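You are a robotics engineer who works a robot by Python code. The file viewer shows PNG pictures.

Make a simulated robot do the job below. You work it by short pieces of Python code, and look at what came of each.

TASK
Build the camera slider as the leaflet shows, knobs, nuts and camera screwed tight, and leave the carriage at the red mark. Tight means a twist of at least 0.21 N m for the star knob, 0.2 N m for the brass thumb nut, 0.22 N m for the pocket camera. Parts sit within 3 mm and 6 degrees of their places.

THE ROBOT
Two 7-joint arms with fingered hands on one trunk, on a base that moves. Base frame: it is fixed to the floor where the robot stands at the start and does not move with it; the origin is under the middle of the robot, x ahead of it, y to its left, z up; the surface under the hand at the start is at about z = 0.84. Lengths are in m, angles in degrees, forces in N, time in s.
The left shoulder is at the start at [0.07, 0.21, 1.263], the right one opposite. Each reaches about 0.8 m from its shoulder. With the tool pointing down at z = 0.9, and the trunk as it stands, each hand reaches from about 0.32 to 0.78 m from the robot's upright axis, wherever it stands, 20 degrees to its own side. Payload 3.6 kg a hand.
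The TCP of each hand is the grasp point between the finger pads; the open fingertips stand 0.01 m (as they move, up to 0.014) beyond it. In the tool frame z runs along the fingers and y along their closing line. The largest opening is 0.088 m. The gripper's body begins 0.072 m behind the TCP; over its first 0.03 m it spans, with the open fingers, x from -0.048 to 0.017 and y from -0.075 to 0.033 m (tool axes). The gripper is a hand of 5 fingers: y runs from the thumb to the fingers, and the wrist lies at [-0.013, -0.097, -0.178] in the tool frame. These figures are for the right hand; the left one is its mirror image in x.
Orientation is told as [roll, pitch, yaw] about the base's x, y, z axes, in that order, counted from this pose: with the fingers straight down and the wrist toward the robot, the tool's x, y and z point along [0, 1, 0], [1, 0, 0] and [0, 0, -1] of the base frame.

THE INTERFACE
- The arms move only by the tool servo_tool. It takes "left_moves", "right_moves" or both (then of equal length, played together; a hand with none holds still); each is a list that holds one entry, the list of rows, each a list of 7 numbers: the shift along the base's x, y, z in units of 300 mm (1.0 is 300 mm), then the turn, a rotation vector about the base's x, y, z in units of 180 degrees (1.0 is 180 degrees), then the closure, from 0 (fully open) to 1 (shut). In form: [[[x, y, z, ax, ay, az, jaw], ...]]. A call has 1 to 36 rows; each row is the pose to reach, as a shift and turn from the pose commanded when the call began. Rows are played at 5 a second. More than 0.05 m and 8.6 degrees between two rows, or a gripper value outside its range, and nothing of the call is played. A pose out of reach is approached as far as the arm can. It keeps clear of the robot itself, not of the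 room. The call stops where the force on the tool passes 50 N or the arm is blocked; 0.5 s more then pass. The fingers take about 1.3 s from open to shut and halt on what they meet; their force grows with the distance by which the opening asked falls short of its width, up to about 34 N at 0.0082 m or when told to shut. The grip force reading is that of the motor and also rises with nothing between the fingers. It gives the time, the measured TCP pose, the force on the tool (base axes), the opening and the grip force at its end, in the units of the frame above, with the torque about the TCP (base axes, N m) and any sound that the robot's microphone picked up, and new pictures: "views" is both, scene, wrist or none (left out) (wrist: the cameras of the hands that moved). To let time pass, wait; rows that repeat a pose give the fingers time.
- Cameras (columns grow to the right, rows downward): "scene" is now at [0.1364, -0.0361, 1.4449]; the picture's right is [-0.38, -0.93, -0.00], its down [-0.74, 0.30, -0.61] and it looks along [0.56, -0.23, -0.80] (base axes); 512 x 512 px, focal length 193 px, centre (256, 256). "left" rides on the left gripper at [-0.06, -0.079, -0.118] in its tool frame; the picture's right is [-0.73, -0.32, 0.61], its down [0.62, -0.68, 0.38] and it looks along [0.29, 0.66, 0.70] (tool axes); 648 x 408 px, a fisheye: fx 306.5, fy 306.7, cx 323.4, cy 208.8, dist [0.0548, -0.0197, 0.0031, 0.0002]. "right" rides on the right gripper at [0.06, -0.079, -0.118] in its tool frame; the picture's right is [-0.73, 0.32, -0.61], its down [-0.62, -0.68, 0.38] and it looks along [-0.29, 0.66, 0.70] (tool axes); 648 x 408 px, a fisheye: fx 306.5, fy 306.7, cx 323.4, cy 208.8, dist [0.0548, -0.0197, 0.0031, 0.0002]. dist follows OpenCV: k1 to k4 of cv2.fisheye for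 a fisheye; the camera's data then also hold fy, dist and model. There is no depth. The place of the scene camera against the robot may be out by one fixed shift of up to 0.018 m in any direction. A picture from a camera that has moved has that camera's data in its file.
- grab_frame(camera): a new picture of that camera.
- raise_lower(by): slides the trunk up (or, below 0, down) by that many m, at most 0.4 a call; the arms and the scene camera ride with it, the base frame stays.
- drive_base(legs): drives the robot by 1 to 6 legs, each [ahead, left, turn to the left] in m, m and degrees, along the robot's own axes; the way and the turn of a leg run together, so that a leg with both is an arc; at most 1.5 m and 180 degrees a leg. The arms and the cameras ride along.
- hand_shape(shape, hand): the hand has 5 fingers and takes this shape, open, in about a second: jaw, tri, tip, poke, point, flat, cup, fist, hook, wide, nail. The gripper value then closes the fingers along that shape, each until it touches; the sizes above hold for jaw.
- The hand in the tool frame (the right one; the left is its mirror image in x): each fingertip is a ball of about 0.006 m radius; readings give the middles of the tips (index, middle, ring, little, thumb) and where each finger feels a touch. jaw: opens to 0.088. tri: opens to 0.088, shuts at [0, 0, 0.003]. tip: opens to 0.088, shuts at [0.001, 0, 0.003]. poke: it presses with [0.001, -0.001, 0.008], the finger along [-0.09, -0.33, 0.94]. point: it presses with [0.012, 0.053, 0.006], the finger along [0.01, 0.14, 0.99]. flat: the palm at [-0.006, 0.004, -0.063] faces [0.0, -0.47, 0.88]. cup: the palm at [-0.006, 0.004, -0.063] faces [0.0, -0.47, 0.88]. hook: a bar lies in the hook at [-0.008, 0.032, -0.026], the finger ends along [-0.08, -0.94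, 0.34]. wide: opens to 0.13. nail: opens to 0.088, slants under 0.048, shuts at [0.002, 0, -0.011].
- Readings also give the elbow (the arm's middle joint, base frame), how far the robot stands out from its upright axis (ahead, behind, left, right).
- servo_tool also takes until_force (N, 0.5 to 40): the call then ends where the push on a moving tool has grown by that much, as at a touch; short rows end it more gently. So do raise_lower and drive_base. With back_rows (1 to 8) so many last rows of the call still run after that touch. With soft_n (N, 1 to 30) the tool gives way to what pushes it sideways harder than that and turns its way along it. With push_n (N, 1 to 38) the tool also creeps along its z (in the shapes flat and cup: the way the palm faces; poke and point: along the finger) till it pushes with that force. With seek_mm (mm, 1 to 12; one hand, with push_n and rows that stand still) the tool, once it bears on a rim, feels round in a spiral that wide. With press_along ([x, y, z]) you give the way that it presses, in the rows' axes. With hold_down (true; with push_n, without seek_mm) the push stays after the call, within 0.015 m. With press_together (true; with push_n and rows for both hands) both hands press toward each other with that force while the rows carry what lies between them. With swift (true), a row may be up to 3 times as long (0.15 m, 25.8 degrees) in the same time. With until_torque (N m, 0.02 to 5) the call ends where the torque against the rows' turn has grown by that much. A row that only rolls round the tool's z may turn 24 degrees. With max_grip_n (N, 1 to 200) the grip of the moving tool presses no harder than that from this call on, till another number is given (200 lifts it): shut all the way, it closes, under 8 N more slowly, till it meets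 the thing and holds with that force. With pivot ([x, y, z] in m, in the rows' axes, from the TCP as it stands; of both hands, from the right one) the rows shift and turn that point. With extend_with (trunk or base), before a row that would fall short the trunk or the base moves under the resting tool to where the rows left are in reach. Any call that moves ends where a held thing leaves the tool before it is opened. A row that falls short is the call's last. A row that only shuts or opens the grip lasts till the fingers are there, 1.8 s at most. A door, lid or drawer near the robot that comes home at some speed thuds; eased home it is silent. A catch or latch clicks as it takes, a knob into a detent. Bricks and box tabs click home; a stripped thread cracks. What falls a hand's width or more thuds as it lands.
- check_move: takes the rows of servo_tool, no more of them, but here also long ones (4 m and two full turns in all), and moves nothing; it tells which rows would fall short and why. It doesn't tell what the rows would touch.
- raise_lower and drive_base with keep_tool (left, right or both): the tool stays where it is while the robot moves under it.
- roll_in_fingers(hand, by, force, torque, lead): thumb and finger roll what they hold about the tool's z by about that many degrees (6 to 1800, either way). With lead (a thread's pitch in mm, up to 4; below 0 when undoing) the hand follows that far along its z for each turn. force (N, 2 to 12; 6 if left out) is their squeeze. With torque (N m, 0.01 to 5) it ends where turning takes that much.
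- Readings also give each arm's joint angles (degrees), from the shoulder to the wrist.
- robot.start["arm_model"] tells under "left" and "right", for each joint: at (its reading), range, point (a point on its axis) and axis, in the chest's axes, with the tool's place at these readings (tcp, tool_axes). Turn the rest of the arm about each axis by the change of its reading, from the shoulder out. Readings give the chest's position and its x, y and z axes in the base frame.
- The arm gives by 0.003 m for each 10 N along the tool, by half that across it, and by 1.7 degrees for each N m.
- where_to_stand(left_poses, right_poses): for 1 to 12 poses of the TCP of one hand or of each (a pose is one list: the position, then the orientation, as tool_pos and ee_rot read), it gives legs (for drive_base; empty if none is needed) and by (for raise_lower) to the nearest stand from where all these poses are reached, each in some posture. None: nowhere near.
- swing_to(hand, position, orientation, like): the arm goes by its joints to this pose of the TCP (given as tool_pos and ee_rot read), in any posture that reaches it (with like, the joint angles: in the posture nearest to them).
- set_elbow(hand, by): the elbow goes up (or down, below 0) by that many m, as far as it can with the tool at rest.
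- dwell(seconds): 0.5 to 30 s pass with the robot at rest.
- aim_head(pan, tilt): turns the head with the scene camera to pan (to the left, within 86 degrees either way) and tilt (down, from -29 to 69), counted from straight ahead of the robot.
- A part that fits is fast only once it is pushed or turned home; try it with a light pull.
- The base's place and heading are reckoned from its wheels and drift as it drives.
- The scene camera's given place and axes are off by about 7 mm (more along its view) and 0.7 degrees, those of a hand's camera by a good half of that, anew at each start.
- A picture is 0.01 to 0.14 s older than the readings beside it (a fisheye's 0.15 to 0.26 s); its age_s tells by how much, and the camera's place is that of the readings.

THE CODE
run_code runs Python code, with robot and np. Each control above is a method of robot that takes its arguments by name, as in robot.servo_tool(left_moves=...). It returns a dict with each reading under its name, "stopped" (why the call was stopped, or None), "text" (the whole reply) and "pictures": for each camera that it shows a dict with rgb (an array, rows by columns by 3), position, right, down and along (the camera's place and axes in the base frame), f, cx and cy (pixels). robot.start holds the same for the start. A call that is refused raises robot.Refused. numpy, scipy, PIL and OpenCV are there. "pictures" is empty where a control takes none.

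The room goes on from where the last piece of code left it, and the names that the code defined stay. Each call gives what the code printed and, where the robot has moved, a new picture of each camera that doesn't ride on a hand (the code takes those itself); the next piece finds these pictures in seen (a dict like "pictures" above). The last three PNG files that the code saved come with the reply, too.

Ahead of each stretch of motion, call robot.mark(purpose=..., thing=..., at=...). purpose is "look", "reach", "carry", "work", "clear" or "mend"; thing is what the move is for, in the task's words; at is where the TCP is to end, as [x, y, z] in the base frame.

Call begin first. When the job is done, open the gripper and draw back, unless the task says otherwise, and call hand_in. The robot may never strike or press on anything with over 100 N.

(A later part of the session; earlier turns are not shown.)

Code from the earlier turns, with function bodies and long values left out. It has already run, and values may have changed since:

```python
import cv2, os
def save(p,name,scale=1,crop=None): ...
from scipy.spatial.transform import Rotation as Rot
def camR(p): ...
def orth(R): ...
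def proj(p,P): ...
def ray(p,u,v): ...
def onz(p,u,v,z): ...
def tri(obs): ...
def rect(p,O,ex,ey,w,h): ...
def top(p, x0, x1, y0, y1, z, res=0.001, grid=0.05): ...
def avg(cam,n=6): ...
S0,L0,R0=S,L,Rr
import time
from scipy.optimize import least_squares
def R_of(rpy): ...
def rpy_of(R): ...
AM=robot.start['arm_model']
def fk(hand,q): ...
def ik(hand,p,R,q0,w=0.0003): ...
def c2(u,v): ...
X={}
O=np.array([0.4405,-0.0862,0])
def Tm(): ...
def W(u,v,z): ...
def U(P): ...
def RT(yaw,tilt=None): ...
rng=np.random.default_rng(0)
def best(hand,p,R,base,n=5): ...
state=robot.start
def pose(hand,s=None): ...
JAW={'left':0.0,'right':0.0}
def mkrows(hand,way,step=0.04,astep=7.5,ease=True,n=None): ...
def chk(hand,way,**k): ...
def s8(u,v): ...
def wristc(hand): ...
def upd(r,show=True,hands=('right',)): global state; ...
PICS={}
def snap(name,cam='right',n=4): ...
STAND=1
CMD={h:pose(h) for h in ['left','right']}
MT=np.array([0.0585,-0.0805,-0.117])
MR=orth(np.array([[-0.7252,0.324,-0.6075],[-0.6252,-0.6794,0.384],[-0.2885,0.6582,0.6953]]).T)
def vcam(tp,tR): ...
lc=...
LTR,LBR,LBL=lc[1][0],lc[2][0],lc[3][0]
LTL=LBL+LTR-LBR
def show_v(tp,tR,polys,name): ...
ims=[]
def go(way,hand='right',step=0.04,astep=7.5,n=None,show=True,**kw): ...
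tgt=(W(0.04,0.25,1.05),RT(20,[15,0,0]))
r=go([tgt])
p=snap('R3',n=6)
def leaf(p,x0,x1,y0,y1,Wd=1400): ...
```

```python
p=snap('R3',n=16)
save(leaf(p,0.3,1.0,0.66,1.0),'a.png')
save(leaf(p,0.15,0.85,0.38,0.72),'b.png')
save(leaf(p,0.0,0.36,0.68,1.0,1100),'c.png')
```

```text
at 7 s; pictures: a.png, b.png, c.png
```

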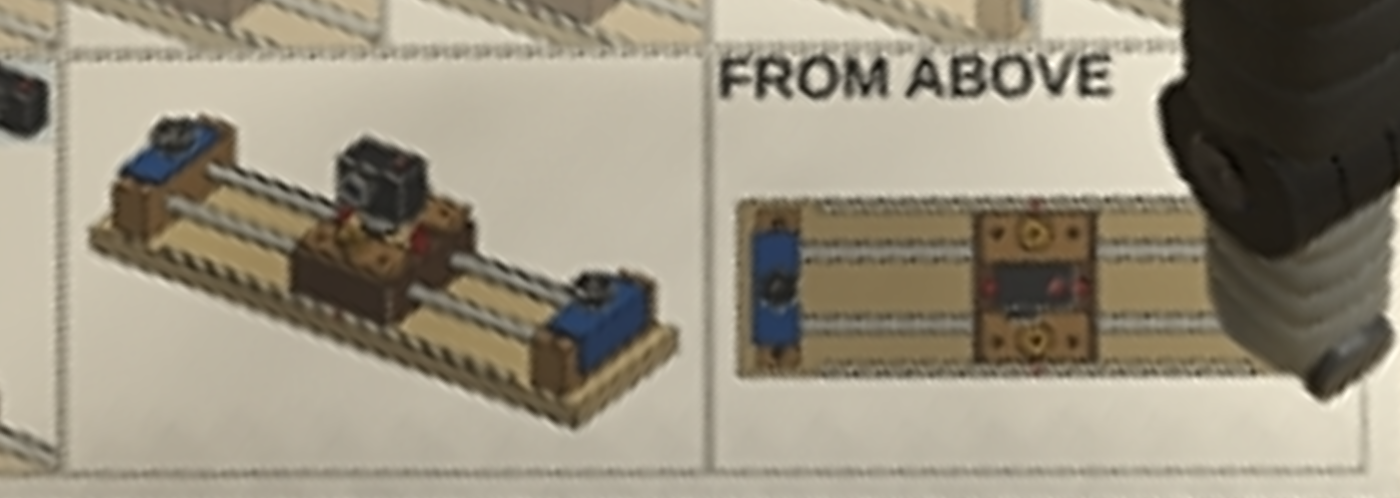

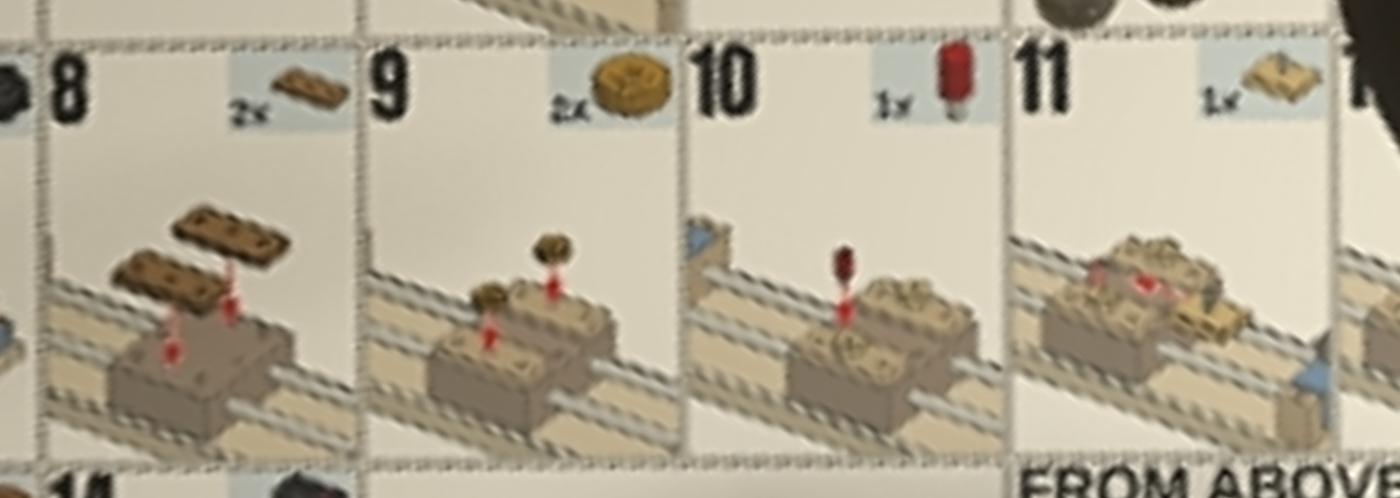

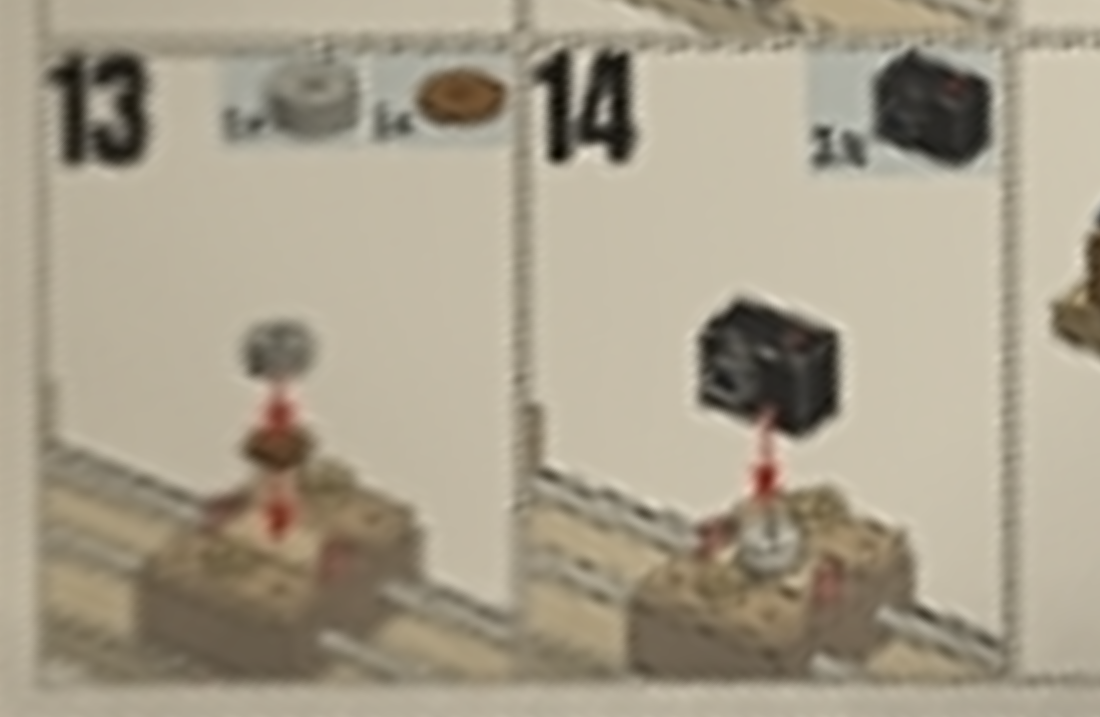

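```python
tA=(W(-0.262,0.17,0.96),RT(90))
r=chk('right',[tA,(W(-0.273,0.173,0.882),)])
def base_now(s=None):
    s=s or state; return np.array(s['chest position']),orth(np.array(s['chest axes']).T)
def sols(hand,p,R,dz=0,n=14,cp=None):
    c,Rc=cp or base_now(); c=c+[0,0,dz]
    lo,hi=np.array(AM[hand]['range']).T; out=[]
    for i in range(n):
        q0=np.array(state[hand+'_joint angles']) if i==0 else (lo+hi)/2+rng.uniform(-1,1,7)*(hi-lo)/2*0.8
        q,e=ik(hand,Rc.T@(p-c),Rc.T@R,q0)
        if e<0.001:
            mg=np.min(np.minimum(q-lo,hi-q))
            if not any(np.abs(q-o[1]).max()<20 for o in out): out.append((mg,q,U(c+Rc@fk(hand,q)[2][3])))
    out.sort(key=lambda o:-o[0]); return out
for nm,p_,R_ in [('A',W(-0.273,0.173,0.882),RT(90)),('Ahi',W(-0.262,0.17,0.96),RT(90)),('endL',W(-0.186,0,0.895),RT(90)),('endR',W(0.186,0,0.895),RT(90))]:
    print(nm)
    for o in sols('right',p_,R_): print('   ',round(o[0]),o[1].round(),o[2])
```

```text
12 right hand would fall short: row 4, 5, 6, 7, 8, 9, 10, 11, 12 (row 4: joint 1, 2 at its end (1 is at the shoulder); short by 0.031 m and 7.0 degrees; another posture of the arm reaches the last pose; with extend_with the robot looks for a place from which the rows are in reach)
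right fingertips at the last pose, as now bent (base frame): [[0.708, 0.158, 0.88], [0.721, 0.154, 0.879], [0.734, 0.15, 0.882], [0.746, 0.143, 0.898], [0.679, 0.064, 0.881]]
A
    18 [ 68.  -5. -90.  37.  99. -42. -39.] [0.0602 0.0374 1.1486]
    17 [  75.   -6. -112.   37.  -56.   35.  136.] [0.0526 0.043  1.1738]
    16 [ 59.  -7. -61.  37.  70. -52. -41.] [0.0574 0.0189 1.1178]
Ahi
    28 [ 76.   5. -90.  57.  93. -46. -24.] [0.1009 0.0711 1.1878]
    24 [ 66.   3. -69.  57.  74. -57. -25.] [0.098  0.0545 1.1441]
    18 [  61.    0.  -59.   57. -115.   63.  153.] [0.0915 0.0425 1.1255]
    17 [  81.    4. -100.   57.  -76.   41.  155.] [0.0973 0.0745 1.2093]
    15 [  96.   -3. -132.   57.  -30.   27.  137.] [0.0674 0.0658 1.2718]
endL
    29 [ 57.  21. -88. 104.  48. -52.  17.] [0.1991 0.0548 1.1013]
    28 [  77.   18. -111.  104. -131.   36. -144.] [0.1708 0.0877 1.1844]
    8 [ 27.  11. -53. 104.  36. -73. -10.] [ 0.1863 -0.0514  0.9973]
    1 [  28.   11.  -55.  104. -143.   73.  171.] [ 0.1879 -0.047   0.9998]
endR
    13 [ -47.  113.  -12.  131. -149.   -1. -158.] [ 0.439  -0.0126  1.3191]
    13 [ 14.  93. -61. 131.  88. -22. -45.] [ 0.4908 -0.0862  1.2536]
    13 [-45.  66.  12. 131.  81. -49. -49.] [ 0.4957 -0.1693  1.1583]
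    13 [-50.  74.  12. 131. -97.  40. 132.] [ 0.5007 -0.1434  1.1906]
    13 [ 13.  93. -60. 131. -92.  22. 135.] [ 0.4907 -0.0861  1.2537]
    13 [-47. 113. -12. 131.  22.   1.  30.] [ 0.4396 -0.0132  1.3187]
    1 [102.  -1. 146. 131. 107.  76. -20.] [0.1116 0.0819 1.2997]
at 7 s; pictures: scene
```

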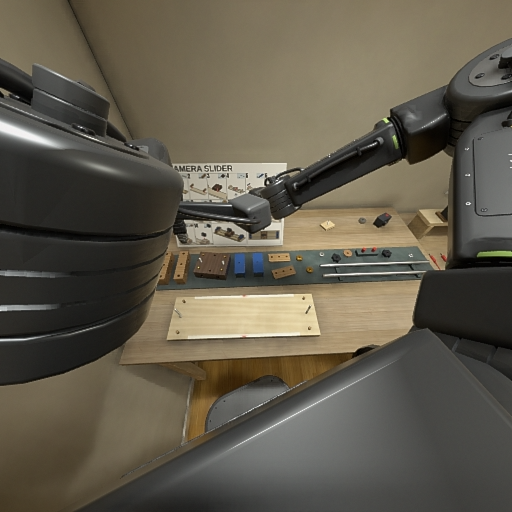

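```python
def simswing(hand,q1,n=10):
    c,Rc=base_now(); q0=np.array(state[hand+'_joint angles'])
    for t in np.linspace(0,1,n+1):
        q=q0+(np.array(q1)-q0)*t; p,R,pts=fk(hand,q)
        print('  %.1f tcp'%t,U(c+Rc@p).round(3),'wrist',U(c+Rc@pts[5]).round(3),'elbow',U(c+Rc@pts[3]).round(3),'z',(R[:,2]@Tm()).round(2))
c,Rc=base_now()
for tp in [W(-0.20,0.10,1.0),W(-0.10,0.08,1.02)]:
    q,e=ik('right',Rc.T@(tp-c),Rc.T@RT(90),np.array([60,20,-70,80,70,-55,-10.]),w=0.00001); print(q.round(),e)
    simswing('right',q)
```

```text
[ 64.  19. -71.  93.  67. -63.  -3.] 1.1727816678796807e-08
  0.0 tcp [0.04  0.247 1.05 ] wrist [0.085 0.117 1.2  ] elbow [0.318 0.059 1.368] z [ 0.    0.26 -0.97]
  0.1 tcp [0.166 0.296 1.082] wrist [0.168 0.152 1.226] elbow [0.383 0.019 1.374] z [ 0.15  0.3  -0.94]
  0.2 tcp [0.272 0.302 1.086] wrist [0.246 0.164 1.233] elbow [ 0.436 -0.023  1.355] z [ 0.22  0.25 -0.94]
  0.3 tcp [0.337 0.284 1.056] wrist [0.304 0.163 1.216] elbow [ 0.472 -0.057  1.312] z [ 0.2   0.14 -0.97]
  0.4 tcp [0.35  0.261 1.004] wrist [0.33  0.16  1.179] elbow [ 0.486 -0.076  1.254] z [ 0.12  0.02 -0.99]
  0.5 tcp [0.307 0.244 0.95 ] wrist [0.317 0.163 1.135] elbow [ 0.477 -0.075  1.192] z [ 0.   -0.09 -1.  ]
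  0.6 tcp [0.22  0.232 0.913] wrist [0.266 0.172 1.101] elbow [ 0.446 -0.056  1.138] z [-0.09 -0.18 -0.98]
  0.7 tcp [0.107 0.218 0.904] wrist [0.186 0.18  1.088] elbow [ 0.395 -0.023  1.102] z [-0.13 -0.24 -0.96]
  0.8 tcp [-0.011  0.193  0.924] wrist [0.088 0.179 1.1  ] elbow [0.331 0.016 1.089] z [-0.11 -0.24 -0.96]
  0.9 tcp [-0.117  0.153  0.961] wrist [-0.012  0.157  1.135] elbow [0.258 0.051 1.103] z [-0.06 -0.16 -0.98]
  1.0 tcp [-0.2  0.1  1. ] wrist [-0.103  0.113  1.178] elbow [0.184 0.074 1.139] z [ 0.  0. -1.]
[ 70.  40. -79. 114.  74. -58.   3.] 2.842573501011611e-09
  0.0 tcp [0.04  0.247 1.05 ] wrist [0.085 0.117 1.2  ] elbow [0.318 0.059 1.368] z [ 0.    0.26 -0.97]
  0.1 tcp [0.151 0.282 1.079] wrist [0.158 0.141 1.226] elbow [0.375 0.021 1.382] z [ 0.14  0.29 -0.95]
  0.2 tcp [0.241 0.283 1.087] wrist [0.224 0.148 1.237] elbow [ 0.424 -0.018  1.373] z [ 0.21  0.24 -0.95]
  0.3 tcp [0.296 0.265 1.07 ] wrist [0.274 0.143 1.23 ] elbow [ 0.461 -0.052  1.342] z [ 0.21  0.15 -0.97]
  0.4 tcp [0.308 0.242 1.035] wrist [0.298 0.137 1.209] elbow [ 0.482 -0.072  1.298] z [ 0.13  0.05 -0.99]
  0.5 tcp [0.276 0.222 0.998] wrist [0.293 0.135 1.181] elbow [ 0.485 -0.075  1.247] z [ 0.04 -0.04 -1.  ]
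  0.6 tcp [0.21  0.206 0.973] wrist [0.26  0.138 1.157] elbow [ 0.471 -0.061  1.199] z [-0.05 -0.11 -0.99]
  0.7 tcp [0.124 0.187 0.967] wrist [0.204 0.14  1.147] elbow [ 0.441 -0.031  1.163] z [-0.1  -0.16 -0.98]
  0.8 tcp [0.035 0.159 0.978] wrist [0.135 0.137 1.153] elbow [0.397 0.006 1.147] z [-0.1  -0.17 -0.98]
  0.9 tcp [-0.043  0.122  1.   ] wrist [0.063 0.122 1.173] elbow [0.345 0.045 1.153] z [-0.06 -0.12 -0.99]
  1.0 tcp [-0.1   0.08  1.02] wrist [-0.003  0.093  1.198] elbow [0.289 0.078 1.181] z [ 0.  0. -1.]
at 7 s; pictures: none, as the robot has not moved
```

```python
for tp,q0 in [(W(0.06,0.06,1.03),[45,65,-65,125,90,-50,-10.]),(W(0.0,0.06,1.03),[55,55,-70,120,80,-50,-5.])]:
    q,e=ik('right',Rc.T@(tp-c),Rc.T@RT(90),np.array(q0),w=0.00001); print(q.round(),e)
    simswing('right',q)
```

```text
[ 49.  71. -57. 133.  85. -58. -14.] 3.7548682943391063e-10
  0.0 tcp [0.04  0.247 1.05 ] wrist [0.085 0.117 1.2  ] elbow [0.318 0.059 1.368] z [ 0.    0.26 -0.97]
  0.1 tcp [0.123 0.263 1.071] wrist [0.137 0.129 1.222] elbow [0.359 0.03  1.385] z [ 0.16  0.27 -0.95]
  0.2 tcp [0.193 0.26  1.082] wrist [0.185 0.131 1.238] elbow [ 0.397 -0.001  1.389] z [ 0.26  0.23 -0.94]
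  0.3 tcp [0.244 0.243 1.08 ] wrist [0.225 0.126 1.244] elbow [ 0.431 -0.031  1.38 ] z [ 0.31  0.15 -0.94]
  0.4 tcp [0.27  0.218 1.067] wrist [0.253 0.117 1.242] elbow [ 0.458 -0.056  1.359] z [ 0.31  0.07 -0.95]
  0.5 tcp [0.272 0.192 1.048] wrist [0.267 0.107 1.233] elbow [ 0.477 -0.073  1.329] z [ 0.28 -0.   -0.96]
  0.6 tcp [0.25  0.167 1.03 ] wrist [0.268 0.099 1.22 ] elbow [ 0.486 -0.08   1.295] z [ 0.23 -0.05 -0.97]
  0.7 tcp [0.211 0.143 1.017] wrist [0.254 0.093 1.209] elbow [ 0.487 -0.076  1.26 ] z [ 0.17 -0.08 -0.98]
  0.8 tcp [0.162 0.118 1.013] wrist [0.229 0.088 1.202] elbow [ 0.478 -0.063  1.229] z [ 0.11 -0.07 -0.99]
  0.9 tcp [0.109 0.091 1.018] wrist [0.195 0.082 1.202] elbow [ 0.46  -0.041  1.206] z [ 0.06 -0.04 -1.  ]
  1.0 tcp [0.06 0.06 1.03] wrist [0.157 0.073 1.208] elbow [ 0.436 -0.013  1.193] z [ 0.  0. -1.]
[ 61.  59. -69. 130.  78. -59.  -3.] 4.064420711618676e-10
  0.0 tcp [0.04  0.247 1.05 ] wrist [0.085 0.117 1.2  ] elbow [0.318 0.059 1.368] z [ 0.    0.26 -0.97]
  0.1 tcp [0.134 0.27  1.075] wrist [0.145 0.133 1.224] elbow [0.365 0.026 1.385] z [ 0.15  0.28 -0.95]
  0.2 tcp [0.211 0.267 1.086] wrist [0.2   0.135 1.239] elbow [ 0.409 -0.01   1.385] z [ 0.24  0.23 -0.94]
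  0.3 tcp [0.263 0.249 1.079] wrist [0.243 0.129 1.241] elbow [ 0.445 -0.042  1.368] z [ 0.27  0.15 -0.95]
  0.4 tcp [0.284 0.224 1.059] wrist [0.27  0.12  1.232] elbow [ 0.47  -0.066  1.337] z [ 0.24  0.07 -0.97]
  0.5 tcp [0.272 0.199 1.033] wrist [0.277 0.112 1.216] elbow [ 0.485 -0.078  1.298] z [ 0.18 -0.01 -0.98]
  0.6 tcp [0.234 0.176 1.012] wrist [0.265 0.106 1.2  ] elbow [ 0.486 -0.076  1.257] z [ 0.11 -0.07 -0.99]
  0.7 tcp [0.177 0.154 1.001] wrist [0.235 0.103 1.189] elbow [ 0.476 -0.061  1.22 ] z [ 0.05 -0.1  -0.99]
  0.8 tcp [0.112 0.128 1.003] wrist [0.194 0.099 1.187] elbow [ 0.454 -0.035  1.193] z [ 0.02 -0.1  -0.99]
  0.9 tcp [0.05  0.097 1.015] wrist [0.146 0.089 1.194] elbow [ 0.423 -0.003  1.18 ] z [ 0.   -0.07 -1.  ]
  1.0 tcp [-0.    0.06  1.03] wrist [0.097 0.073 1.208] elbow [0.386 0.031 1.184] z [ 0.  0. -1.]
at 7 s; pictures: none, as the robot has not moved
```

```python
def swing(tp,R,like,hand='right'):
    r=robot.swing_to(hand=hand,position=[float(x) for x in tp],orientation=[float(x) for x in rpy_of(R)],like=[float(x) for x in like]); upd(r,hands=(hand,))
    CMD[hand]=(np.array(tp),R); p,Rm=pose(hand)
    print('  err mm',((p-tp)@Tm()*1000).round(1),'deg',(np.degrees(Rot.from_matrix(Rm@R.T).as_rotvec())@Tm()).round(2),'chest z',r['chest position'][2],'elbow',U(r[hand+'_elbow']))
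    return r
tp=W(0.0,0.055,1.02)
robot.mark(purpose='reach',thing='end block',at=list(tp))
r=swing(tp,RT(90),[61,57,-70,128,78,-58,-3])
p=snap('R4'); save(p,'r.png',2)
chk('right',[(W(-0.15,0.10,0.975),),(W(-0.262,0.17,0.95),),(W(-0.273,0.173,0.882),)])
```

```text
t 10.5 stopped: None
  right uvz [-0.0003  0.0546  1.0194] rot [-0.1  0.1 90.2] F(uvz) [ 0.5 -0.2 -0.3] T [ 0.01 -0.02 -0.01] w 0.0876 gf 0.0 q [58.2, 58.5, -68.0, 130.7, 75.2, -59.1, -2.2]
  err mm [-0.3 -0.4 -0.6] deg [ 0.1  -0.1   0.24] chest z 1.2635 elbow [0.3853 0.028  1.179 ]
11 every row is in reach
right fingertips at the last pose, as now bent (base frame): [[0.71, 0.158, 0.88], [0.723, 0.154, 0.879], [0.736, 0.149, 0.882], [0.748, 0.143, 0.898], [0.68, 0.063, 0.881]]
at 10 s; pictures: scene, r.png
```

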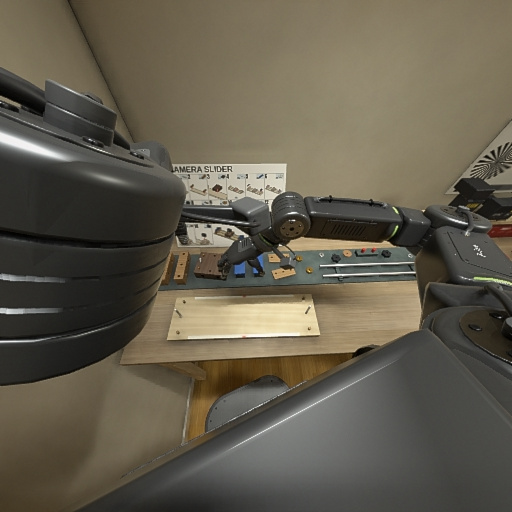

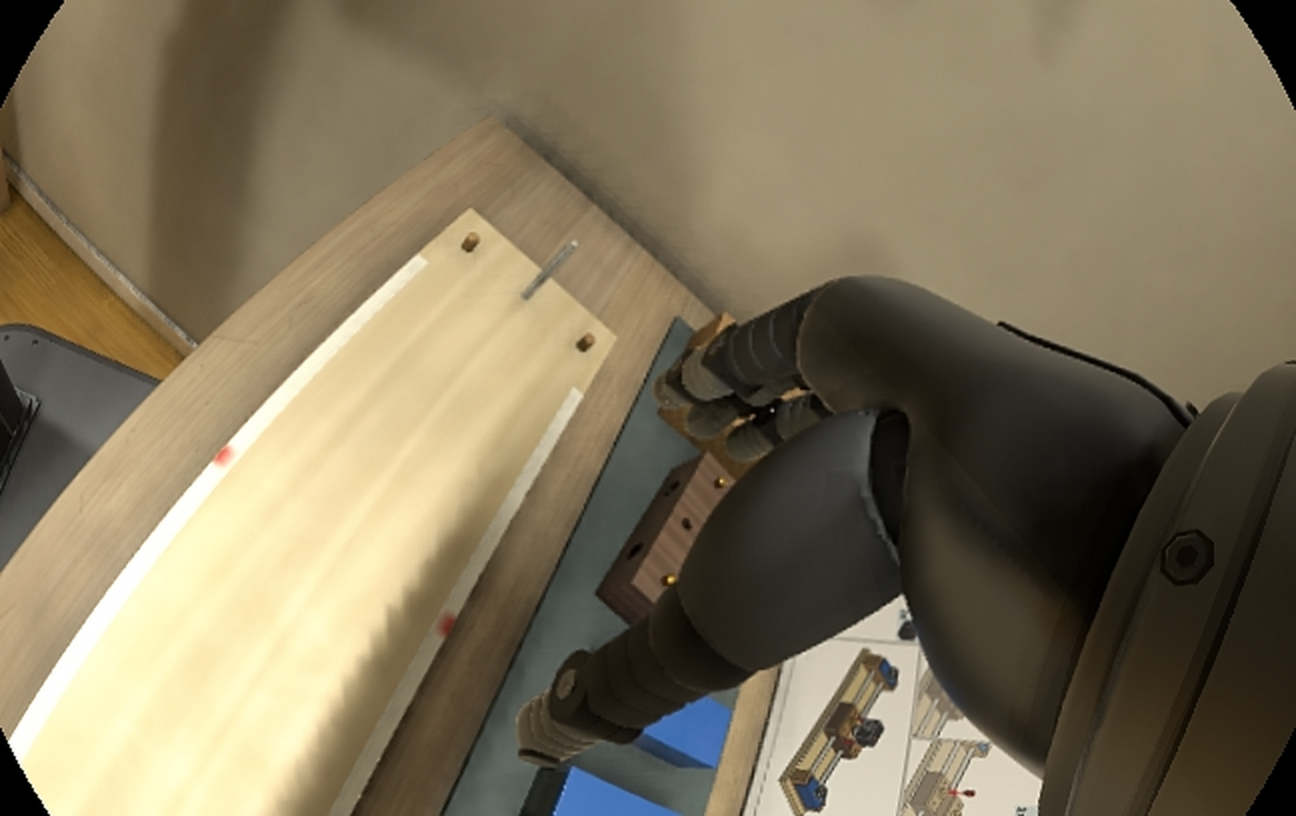

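```python
robot.mark(purpose='reach',thing='end block',at=list(W(-0.273,0.173,0.882)))
r=go([(W(-0.16,0.09,0.965),None,0.3)])
p=snap('R5'); save(p,'r5.png',2)
r=go([(W(-0.262,0.173,0.935),None,0.52)])
p=snap('R6'); save(p,'r6.png',2)
print(r['right_fingertips'])
```

```text
t 12.2 stopped: None
  right uvz [-0.1608  0.0882  0.9647] rot [ 0.   0.2 90.1] F(uvz) [-0.5  0.  -0.1] T [-0.01  0.02 -0.04] w 0.0608 gf 0.0 q [60.9, 26.8, -75.0, 100.6, 65.2, -58.6, -0.8]
   right joints allow a turn about the tool's z of : [120.0, -90.0]
  err mm [-0.8 -1.8 -0.3] deg [ 0.   -0.2   0.14] chest z 1.2627 elbow [0.2269 0.0701 1.1288]
t 13.5 stopped: None
  right uvz [-0.2647  0.1727  0.9352] rot [ 0.2  0.3 90.1] F(uvz) [-0.4 -0.5 -0.2] T [ 0.02  0.01 -0.01] w 0.0398 gf 0.1 q [65.2, 1.6, -71.7, 52.6, 76.4, -54.2, -27.9]
   right joints allow a turn about the tool's z of : [110.0, -20.0]
  err mm [-2.7 -0.3  0.2] deg [-0.2  -0.3   0.14] chest z 1.2624 elbow [0.0914 0.0494 1.1403]
[[0.0054, 0.0251, 0.0035], [-0.0095, 0.026, 0.0025], [-0.0227, 0.0285, 0.0001], [-0.0346, 0.0294, -0.0097], [-0.0003, -0.0262, 0.003]]
at 14 s; pictures: scene, r5.png, r6.png
```

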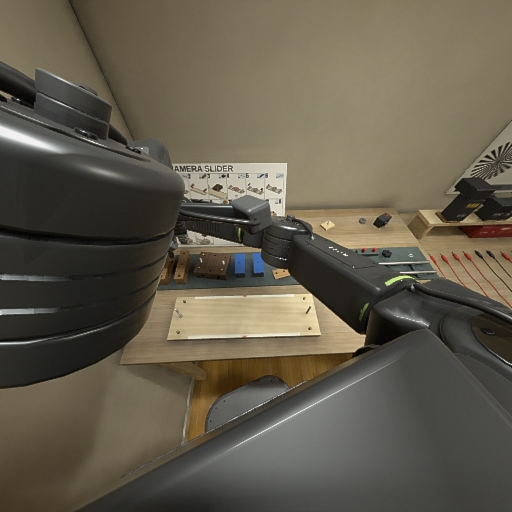

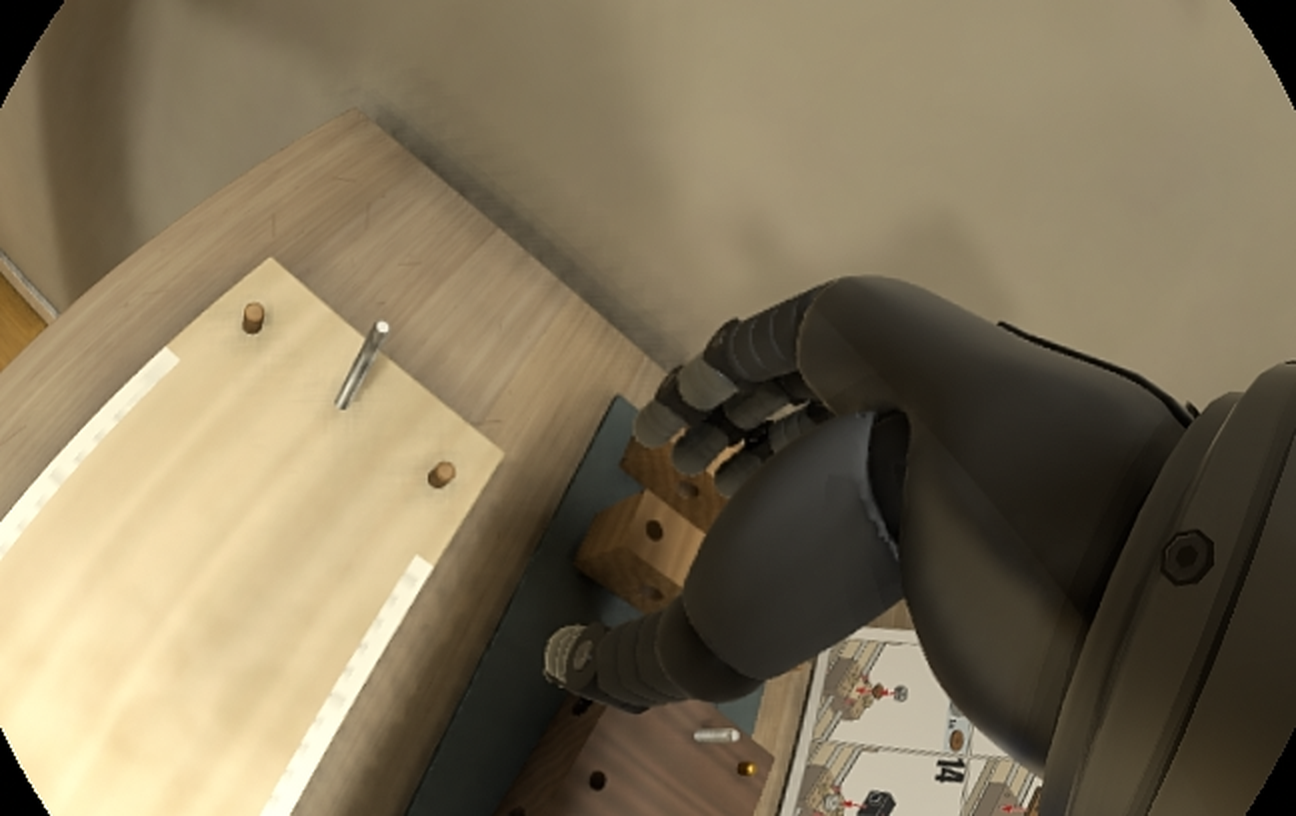

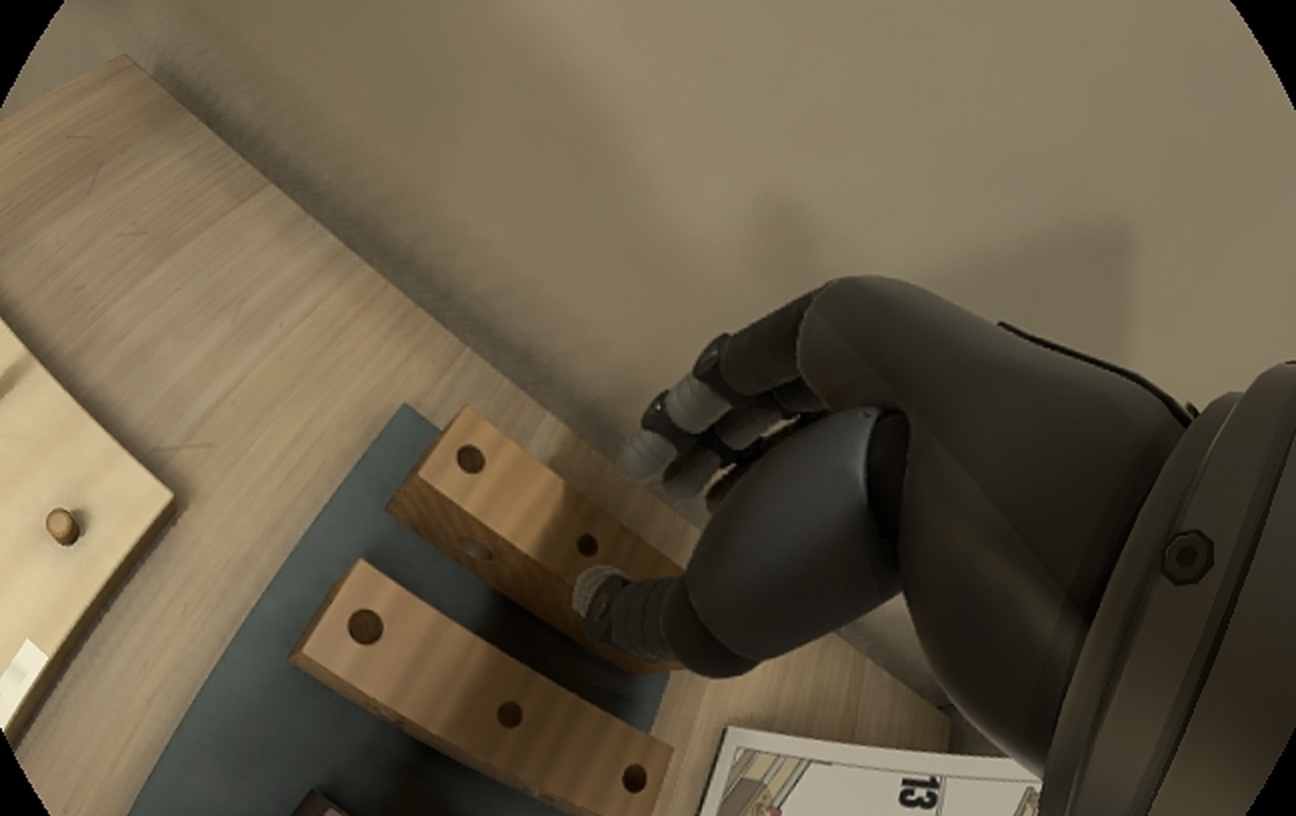

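```python
CAL={c:np.zeros(6) for c in ['left','right','scene']}   # mount correction in the camera's own axes: t, rotvec
DP={}   # per picture correction (world t, world rotvec)
DS={0:np.zeros(3),1:np.zeros(3)} # per stand: x,y,heading correction
def cal(name,CAL_=None,DP_=None,DS_=None):
    p=PICS[name] if isinstance(name,str) else name
    CAL_=CAL_ or CAL; DP_=DP if DP_ is None else DP_; DS_=DS_ or DS
    m=CAL_[p['cam']]; Rc=orth(camR(p)); pos=p['position']+Rc@m[:3]; Rc=Rc@Rot.from_rotvec(m[3:]).as_matrix()
    if isinstance(name,str) and name in DP_:
        d=DP_[name]; pos=pos+d[:3]; Rc=Rot.from_rotvec(d[3:]).as_matrix()@Rc
    s=DS_.get(p['stand'],np.zeros(3)); Rz=Rot.from_rotvec([0,0,s[2]]).as_matrix()
    pos=O+Rz@(pos-O)+[s[0],s[1],0]; Rc=Rz@Rc
    q=dict(p); q['position']=pos; q['right'],q['down'],q['along']=Rc.T; return q
def patch(p,P,half=0.01,res=0.0002,e1=None,e2=None):
    e1=Tm()[:,0] if e1 is None else e1; e2=-Tm()[:,1] if e2 is None else e2
    n=int(round(half/res)); return rect(p,P-n*res*(e1+e2),e1*res,e2*res,2*n+1,2*n+1),n,e1,e2
def circ(p,P,r,search=0.004,res=0.0002,pol=-1,e1=None,e2=None,ch=None):
    """find a circle of radius ~r near P in its plane; pol -1: dark inside, +1 bright inside, 0 any"""
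    im,n,e1,e2=patch(p,P,r*1.8+search,res,e1,e2)
    g=im.astype(np.float32); g=np.log(g+10)
    g=g.mean(2) if ch is None else g@np.array(ch,np.float32)
    g=cv2.GaussianBlur(g,(0,0),0.0002/res)
    gx=cv2.Sobel(g,cv2.CV_32F,1,0,ksize=3);gy=cv2.Sobel(g,cv2.CV_32F,0,1,ksize=3)
    a=np.linspace(0,2*np.pi,48,endpoint=False); ca,sa=np.cos(a),np.sin(a)
    from scipy.ndimage import map_coordinates as mc
    from scipy.optimize import minimize
    def sc(cx,cy,rr):
        x=np.asarray(cx)[...,None]+rr*ca;y=np.asarray(cy)[...,None]+rr*sa
        v=mc(gx,[y,x],order=1)*ca+mc(gy,[y,x],order=1)*sa
        v=np.abs(v) if pol==0 else -pol*v
        return (np.sign(v)*np.sqrt(np.abs(v))).mean(-1)
    s=int(search/res); yy,xx=np.mgrid[n-s:n+s+1,n-s:n+s+1].astype(float)
    S_=sc(xx,yy,r/res); i=np.unravel_index(S_.argmax(),S_.shape)
    o=minimize(lambda z:-sc(z[0],z[1],z[2]),[xx[i],yy[i],r/res],method='Nelder-Mead',options=dict(xatol=0.02,fatol=1e-5,initial_simplex=np.array([xx[i],yy[i],r/res])+np.vstack([np.zeros(3),np.eye(3)])))
    cx,cy,rr=o.x; C=P+(cx-n)*res*e1+(cy-n)*res*e2
    vis=cv2.resize(im,(160,160),interpolation=cv2.INTER_CUBIC); k=160/im.shape[0]
    cv2.circle(vis,(int(((cx+.5)*k-.5)*16),int(((cy+.5)*k-.5)*16)),int(rr*k*16),(255,0,0),1,cv2.LINE_AA,4)
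    return C,rr*res,-o.fun,vis
def sheet(ims,name,cols=8):
    h,w=ims[0].shape[:2]; ims=list(ims)
    while len(ims)%cols: ims.append(np.zeros_like(ims[0]))
    save(np.vstack([np.hstack(ims[i:i+cols]) for i in range(0,len(ims),cols)]),name)
def lab(im,t):
    im=im.copy(); cv2.putText(im,t,(2,12),0,0.42,(0,0,0),3);cv2.putText(im,t,(2,12),0,0.42,(255,255,0),1); return im
OBS={}; PT={}
def addcirc(f,P,r,names,pol=-1,search=0.005,vis=None,**k):
    PT.setdefault(f,np.array(P))
    for nme in names:
        p=cal(nme); C,rr,s,v=circ(p,np.array(P),r,search,pol=pol,**k); OBS[(f,nme)]=proj(p,C)
        if vis is not None: vis.append(lab(v,'%s %s r%.1f'%(f,nme,rr*1000)))
vis=[]
addcirc('An',W(-0.2723,0.127,0.894),0.0037,['R0','R2','L2','R6'],vis=vis,search=0.007)
addcirc('Am',W(-0.2734,0.173,0.894),0.003,['R0','R2','L2','R6'],vis=vis,search=0.007)
addcirc('Af',W(-0.2734,0.219,0.894),0.0037,['R0','R2','L2','R3'],vis=vis,search=0.007)
addcirc('Bn',W(-0.2133,0.127,0.894),0.0037,['R0','L0','R2','L2','R5','R6'],vis=vis,search=0.007)
addcirc('Bm',W(-0.2147,0.174,0.894),0.003,['R0','L0','R2','L2','R6'],vis=vis,search=0.007)
addcirc('Bf',W(-0.2143,0.2194,0.894),0.0037,['R0','L0','R2','L2','R3','R6'],vis=vis,search=0.007)
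addcirc('Cn',W(-0.1157,0.1474,0.889),0.003,['R0','L0','R2','L2','R4','R5'],vis=vis,search=0.007)
addcirc('Cf',W(-0.1072,0.2128,0.889),0.003,['R0','L0','R2','L2','R3'],vis=vis,search=0.007)
addcirc('cap1',W(-0.0197,0.1779,0.886),0.003,['R0','L0','R2','L2','R3'],vis=vis,search=0.007)
addcirc('cap2',W(0.044,0.1795,0.886),0.003,['R0','L0','R2','L2','R3'],vis=vis,search=0.007)
sheet(vis,'v.png')
```

```text
at 14 s; pictures: v.png
```

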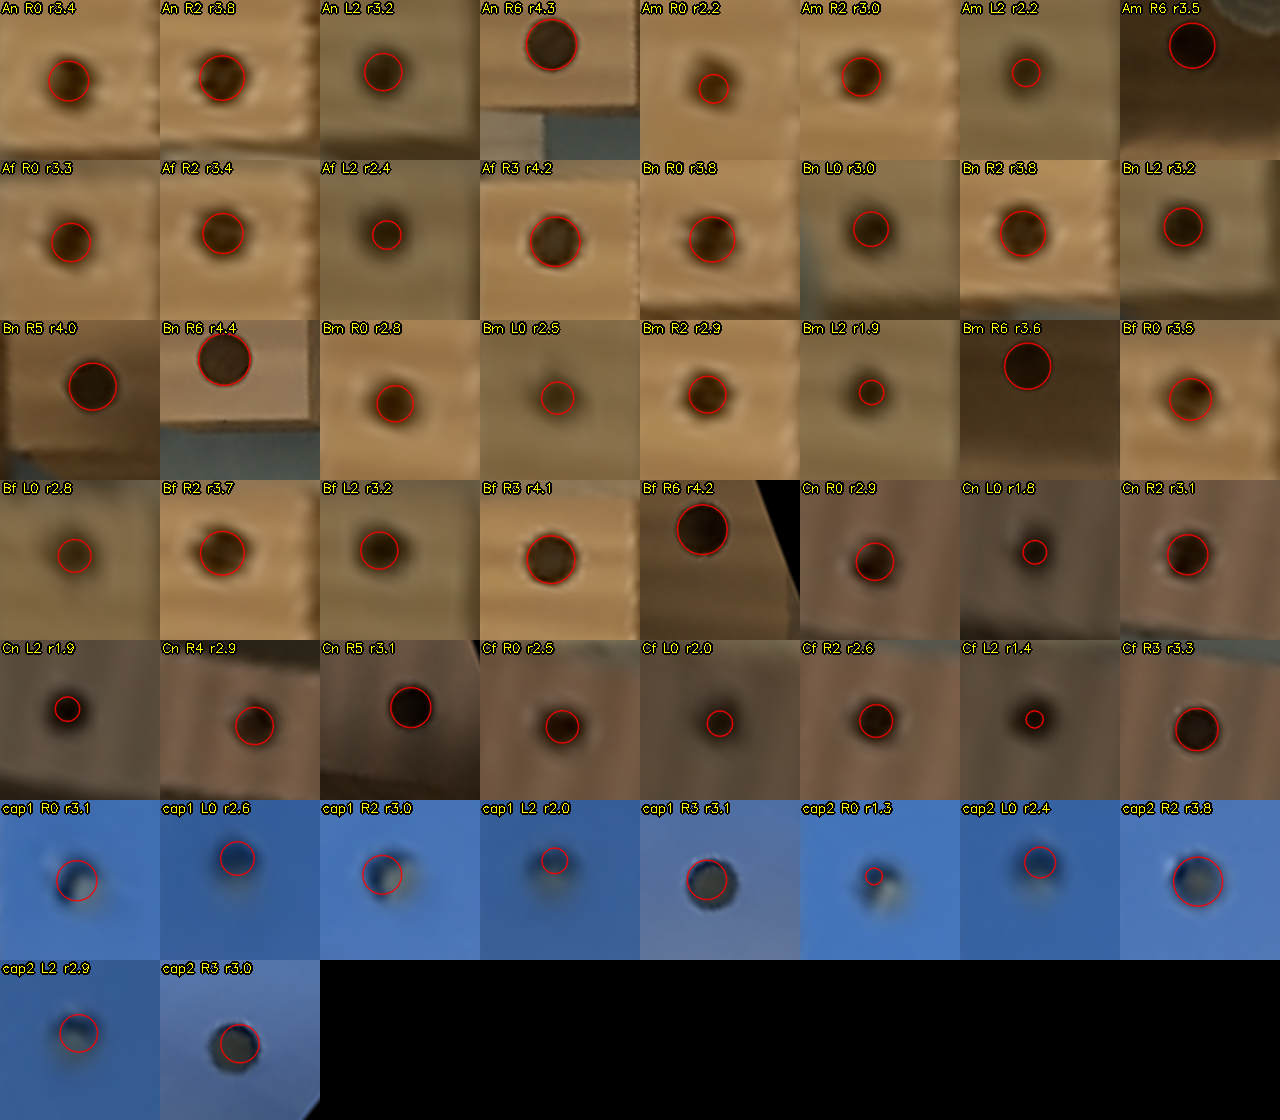

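```python
vis=[]
addcirc('cap1',W(-0.0197,0.1779,0.886),0.0037,['R0','L0','R2','L2','R3'],vis=vis,search=0.007,ch=[0,0,1])
addcirc('cap2',W(0.044,0.1795,0.886),0.0037,['R0','L0','R2','L2','R3'],vis=vis,search=0.007,ch=[0,0,1])
HM=np.zeros((408,648),np.uint8)
cv2.fillPoly(HM,[np.array([(648,170),(590,195),(500,152),(430,130),(350,155),(305,205),(280,270),(252,350),(255,392),(330,385),(450,320),(520,408),(648,408)])],1)
yy,xx=np.mgrid[:408,:648]; HM[np.hypot(xx-323.4,yy-208.8)>345]=1
def visible(p,P,m=6):
    uv=proj(p,P)
    if p['cam']=='scene': return 0<=uv[0]<512 and 0<=uv[1]<512
    u,v=uv
    if not(m<=u<648-m and m<=v<408-m): return False
    if p['cam']=='left': u=647-u
    return not HM[int(v),int(u)]
def ncc(pa,pb,P,e1,e2,half,search,res):
    a,n,_,_=patch(pa,P,half,res,e1,e2); b,m,_,_=patch(pb,P,half+search,res,e1,e2)
    sg=max(np.linalg.norm(pa['position']-P),np.linalg.norm(pb['position']-P))/306*0.5/res
    a=cv2.GaussianBlur(a.astype(np.float32),(0,0),sg).mean(2); b=cv2.GaussianBlur(b.astype(np.float32),(0,0),sg).mean(2)
    s=cv2.matchTemplate(b,a,cv2.TM_CCOEFF_NORMED); i,j=np.unravel_index(s.argmax(),s.shape)
    if not(0<i<s.shape[0]-1 and 0<j<s.shape[1]-1): return None,0
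    dj=(s[i,j-1]-s[i,j+1])/(2*(s[i,j-1]-2*s[i,j]+s[i,j+1])); di=(s[i-1,j]-s[i+1,j])/(2*(s[i-1,j]-2*s[i,j]+s[i+1,j]))
    return P+(j+dj-(m-n))*res*e1+(i+di-(m-n))*res*e2,s[i,j]
ex=LBR-LBL; ey=LBR-LTR; e1=ex/np.linalg.norm(ex); e2=ey-e1*(ey@e1); e2/=np.linalg.norm(e2)
lpts=[(0.045,0.71),(0.075,0.94),(0.14,0.71),(0.20,0.71),(0.25,0.82),(0.30,0.71),(0.25,0.92),(0.385,0.75),(0.49,0.8),(0.59,0.87),(0.68,0.69),(0.80,0.69),(0.69,0.84),(0.82,0.84),(0.27,0.55),(0.36,0.42),(0.52,0.42),(0.68,0.42),(0.14,0.43),(0.41,0.27),(0.57,0.29),(0.3,0.16),(0.46,0.16),(0.73,0.56)]
def addleaf(names,ref='R3',search=0.01):
    for i,(a,b) in enumerate(lpts):
        f='lf%d'%i; P=PT.get(f,LTL+a*ex+b*ey); pa=cal(ref)
        if not visible(pa,P,20): continue
        PT.setdefault(f,P); OBS[(f,ref)]=proj(pa,P)
        for nme in names:
            pb=cal(nme)
            if not all(visible(pb,P+d*0.012,2) for d in (e1,-e1,e2,-e2)): continue
            C,s=ncc(pa,pb,P,e1,e2,0.014,search,0.0004)
            if s>0.85: OBS[(f,nme)]=proj(pb,C)
addleaf(['R0','L0','L1','R2','L2','R4','R5','R6'])
def man(f,nme,u,v,P=None):
    OBS[(f,nme)]=np.array(c2(u,v))
    if f not in PT: PT[f]=np.array(P)
for f,P,lst in [('cFL',X['cornFL'],[('L0',662,459),('R0',85,106),('R4',616,336),('R5',505,455),('R6',174,496)]),
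 ('cNL',W(-0.215,-0.063,0.867),[('L0',673,608),('R4',471,208),('R5',272,257)]),
 ('cFR',X['cornFR'],[('L0',1190,243),('R0',310,573),('R2',226,709)]),
 ('cNR',X['cornNR'],[('L0',1284,406),('R0',149,685)]),
 ('sL',X['studLtop'],[('L0',653,498),('R0',15,95),('R4',574,244),('R5',382,327)]),
 ('sR',X['studRtop'],[('L0',1211,282),('R0',202,572),('R2',98,731)]),
 ('dFL',X['dowFL'],[('L0',688,463),('R0',72,125),('R4',588,340),('R5',445,471),('R6',60,524)]),
 ('dNL',W(-0.186,-0.046,0.88),[('L0',697,577),('R4',472,238),('R5',255,311)]),
 ('dFR',X['dowFR'],[('L0',1168,269),('R0',265,547),('R2',174,681)]),
 ('dNR',X['dowNR'],[('L0',1238,394),('R0',142,628),('R2',54,768)]),
 ('mat',X['matcorner'],[('L0',601,456),('R0',106,55),('R2',17,105),('L2',816,811),('R4',676,317),('R5',618,395),('R6',405,403)]),
 ('redF',W(0,0.056,0.867),[('L0',911,362),('R2',54,405),('R4',447,624),('L2',1158,770)]),
 ('redN',W(0,-0.056,0.867),[('L0',960,527),('R4',223,456)])]:
    for nme,u,v in lst: man(f,nme,u,v,P)
WT={}
from scipy.sparse import lil_matrix
def BA(names=None,extra=None,verbose=True):
    names=names or sorted({n for f,n in OBS})
    fs=sorted({f for f,n in OBS if n in names and sum((f,m) in OBS for m in names)>=2})
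    ob=[(f,n) for f,n in OBS if f in fs and n in names]
    stands=sorted({PICS[n]['stand'] for n in names}-{1})
    cams=['left','right']
    x0=np.concatenate([CAL[c] for c in cams]+[DP.get(n,np.zeros(6)) for n in names]+[DS.get(s,np.zeros(3)) for s in stands]+[PT[f] for f in fs])
    i1=12;i2=i1+6*len(names);i3=i2+3*len(stands)
    by={n:[f for f,m in ob if m==n] for n in names}; fi={f:i for i,f in enumerate(fs)}
    def un(x):
        C=dict(CAL); C.update({c:x[6*i:6*i+6] for i,c in enumerate(cams)})
        D={n:x[i1+6*i:i1+6*i+6] for i,n in enumerate(names)}
        S_=dict(DS); S_.update({s:x[i2+3*i:i2+3*i+3] for i,s in enumerate(stands)})
        return C,D,S_,x[i3:].reshape(-1,3)
    def res(x,det=False):
        C,D,S_,P=un(x); out=[]; dd={}
        for n in names:
            if not by[n]: continue
            p=cal(n,C,D,S_); e=proj(p,P[[fi[f] for f in by[n]]])-np.array([OBS[(f,n)] for f in by[n]])
            if det: dd.update({(f,n):ee for f,ee in zip(by[n],e)})
            e=e/0.35; e=e/np.sqrt(np.sqrt(1+(e**2).sum(1,keepdims=True)/4)); out.append(e.ravel())
        if det: return dd
        out+=[np.r_[C[c][:3]/0.003,C[c][3:]/0.006] for c in cams]+[np.r_[D[n][:3]/0.0005,D[n][3:]/0.0015] for n in names]+[S_[s]/[0.01,0.01,0.02] for s in stands]
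        if extra: out.append(extra({f:P[i] for f,i in fi.items()}))
        return np.concatenate(out)
    s=least_squares(res,x0,x_scale=0.001,max_nfev=15)
    C,D,S_,P=un(s.x); CAL.update(C);DP.update(D);DS.update(S_)
    for f,i in fi.items(): PT[f]=P[i].copy()
    dd=res(s.x,True)
    if verbose:
        cov=np.linalg.pinv(s.jac.T@s.jac); sd=np.sqrt(np.diag(cov))
        print('rms',np.sqrt(np.mean([e@e for e in dd.values()])),'n',len(dd),'bad',[(k,e.round(1)) for k,e in dd.items() if np.linalg.norm(e)>1.3])
        for i,c in enumerate(cams): print(c,(CAL[c][:3]*1000).round(1),np.degrees(CAL[c][3:]).round(2),'sd',(sd[6*i:6*i+3]*1000).round(1),np.degrees(sd[6*i+3:6*i+6]).round(2))
        for n in names[-12:]: print(' ',n,len(by[n]),(DP[n][:3]*1000).round(1),np.degrees(DP[n][3:]).round(2))
        print(DS)
t0=time.time(); BA(); print(time.time()-t0)
for f in PT:
    if not f.startswith('lf'): print(f,U(PT[f]))
```

```text
rms 0.23527586140096193 n 217 bad [(('cFL', 'R4'), array([0.7, 1.3]))]
left [ 2.5 -0.   0.8] [ 0.16 -0.1   0.15] sd [1.5 1.2 1.1] [0.12 0.12 0.11]
right [0.3 0.2 5.2] [-0.16  0.32  0.24] sd [1.1 1.1 1.2] [0.1 0.1 0.1]
  L0 39 [-0.   0.1 -0. ] [ 0.03 -0.04 -0.05]
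  L1 21 [ 0.   0.1 -0.2] [0.   0.07 0.04]
  L2 33 [ 0.  -0.2  0.2] [-0.04 -0.04 -0.01]
  R0 35 [ 0.  -0.2  0.1] [-0.   -0.    0.02]
  R2 34 [-0.5  0.2  0.2] [0.02 0.06 0.03]
  R3 26 [ 0.5 -0.1 -0.1] [-0.05 -0.04  0.04]
  R4 12 [ 0.7 -0.4 -0.4] [-0.03 -0.06 -0.2 ]
  R5 9 [0.2 0.5 0.4] [ 0.08 -0.03  0.1 ]
  R6 8 [-0.9  0.  -0.2] [-0.03  0.09 -0.01]
{0: array([-0.001 ,  0.0015,  0.0004]), 1: array([0., 0., 0.])}
11.797279357910156
An [-0.2796  0.1354  0.8858]
Am [-0.2802  0.1819  0.8859]
Af [-0.2808  0.229   0.8855]
Bn [-0.2202  0.136   0.8851]
Bm [-0.2205  0.1828  0.8853]
Bf [-0.2209  0.2294  0.8856]
Cn [-0.119   0.1547  0.8818]
Cf [-0.1095  0.2202  0.8812]
cap1 [-0.0205  0.1841  0.8808]
cap2 [0.0443 0.1848 0.8807]
cFL [-0.222   0.0707  0.8585]
cNL [-0.2231 -0.0581  0.8587]
cFR [0.2166 0.0663 0.859 ]
cNR [ 0.2156 -0.0609  0.8583]
sL [-0.1922  0.0059  0.9178]
sR [0.1869 0.0022 0.9176]
dFL [-0.1929  0.0528  0.8679]
dNL [-0.1944 -0.0419  0.8674]
dFR [0.1871 0.0495 0.8682]
dNR [ 0.1868 -0.0447  0.8668]
mat [-0.3053  0.1082  0.8429]
redF [-0.0028  0.0667  0.86  ]
redN [-0.0035 -0.0576  0.8592]
at 14 s; pictures: none, as the robot has not moved
```

```python
def topu(name,u0,u1,v0,v1,z,res=0.0002,grid=0.01,gain=1.0,marks=()):
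    p=cal(name) if isinstance(name,str) else name
    w=int((u1-u0)/res);h=int((v1-v0)/res)
    im=rect(p,W(u0,v1,z),Tm()[:,0]*res,-Tm()[:,1]*res,w,h)
    if gain!=1: im=(255*(im/255.)**(1/gain)).astype(np.uint8)
    im=im.copy()
    if grid:
        ov=im.copy()
        for v in np.arange(np.ceil(v0/grid)*grid,v1,grid):
            r=int(round((v1-v)/res)); cv2.line(ov,(0,r),(w,r),(0,255,255),1)
        for u in np.arange(np.ceil(u0/grid)*grid,u1,grid):
            c=int(round((u-u0)/res)); cv2.line(ov,(c,0),(c,h),(0,255,255),1)
        im=cv2.addWeighted(im,0.8,ov,0.2,0)
        for v in np.arange(np.ceil(v0/grid)*grid,v1,grid): cv2.putText(im,'%.0f'%(v*1000),(2,int(round((v1-v)/res))+4),0,0.4,(255,255,0),1)
        for u in np.arange(np.ceil(u0/grid)*grid,u1,grid): cv2.putText(im,'%.0f'%(u*1000),(int(round((u-u0)/res))-14,12),0,0.4,(255,255,0),1)
    for m in marks:
        cv2.drawMarker(im,(int(round((m[0]-u0)/res)),int(round((v1-m[1])/res))),(255,0,0),cv2.MARKER_CROSS,12,1)
    return im
def overlay(name,crop,scale,circles=(),lines=(),pts=(),tips=False,gain=1.0):
    p=cal(name); x0,y0,x1,y1=crop
    im=cv2.resize(p['rgb'][y0:y1,x0:x1],None,fx=scale,fy=scale,interpolation=cv2.INTER_CUBIC)
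    if gain!=1: im=(255*(im/255.)**(1/gain)).astype(np.uint8)
    T=lambda P:((proj(p,P)-[x0,y0]+0.5)*scale-0.5)
    def poly(P,col): cv2.polylines(im,[(T(P)*16).astype(np.int32)],False,col,1,cv2.LINE_AA,4)
    a=np.linspace(0,2*np.pi,40)
    for c in circles:
        C,r=c[:2]; nrm=np.array(c[2]) if len(c)>2 else np.array([0,0,1.]); e1=np.cross(nrm,[0.3,0.5,0.1]);e1/=np.linalg.norm(e1);e2=np.cross(nrm,e1)
        poly(C+r*(np.cos(a)[:,None]*e1+np.sin(a)[:,None]*e2),(255,0,0))
    for l in lines:
        for A,B in zip(l[:-1],l[1:]): poly(np.linspace(A,B,12),(0,255,0))
    for P in pts: cv2.drawMarker(im,tuple(T(np.array(P)).round().astype(int).tolist()),(255,0,255),cv2.MARKER_CROSS,14,1)
    if tips:
        for t in p['state'][p['cam']+'_fingertips']:
            C=p['tp']+p['tR']@np.array(t); nrm=(C-p['position']);nrm/=np.linalg.norm(nrm); e1=np.cross(nrm,[0.3,0.5,0.1]);e1/=np.linalg.norm(e1);e2=np.cross(nrm,e1)
            poly(C+0.006*(np.cos(a)[:,None]*e1+np.sin(a)[:,None]*e2),(0,255,255))
    return im
save(overlay('R6',(130,160,420,408),4,tips=True,gain=1.5),'a.png')
save(topu('R6',-0.32,-0.18,0.10,0.26,0.8857,gain=1.4),'b.png')
```

```text
at 14 s; pictures: a.png, b.png
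```

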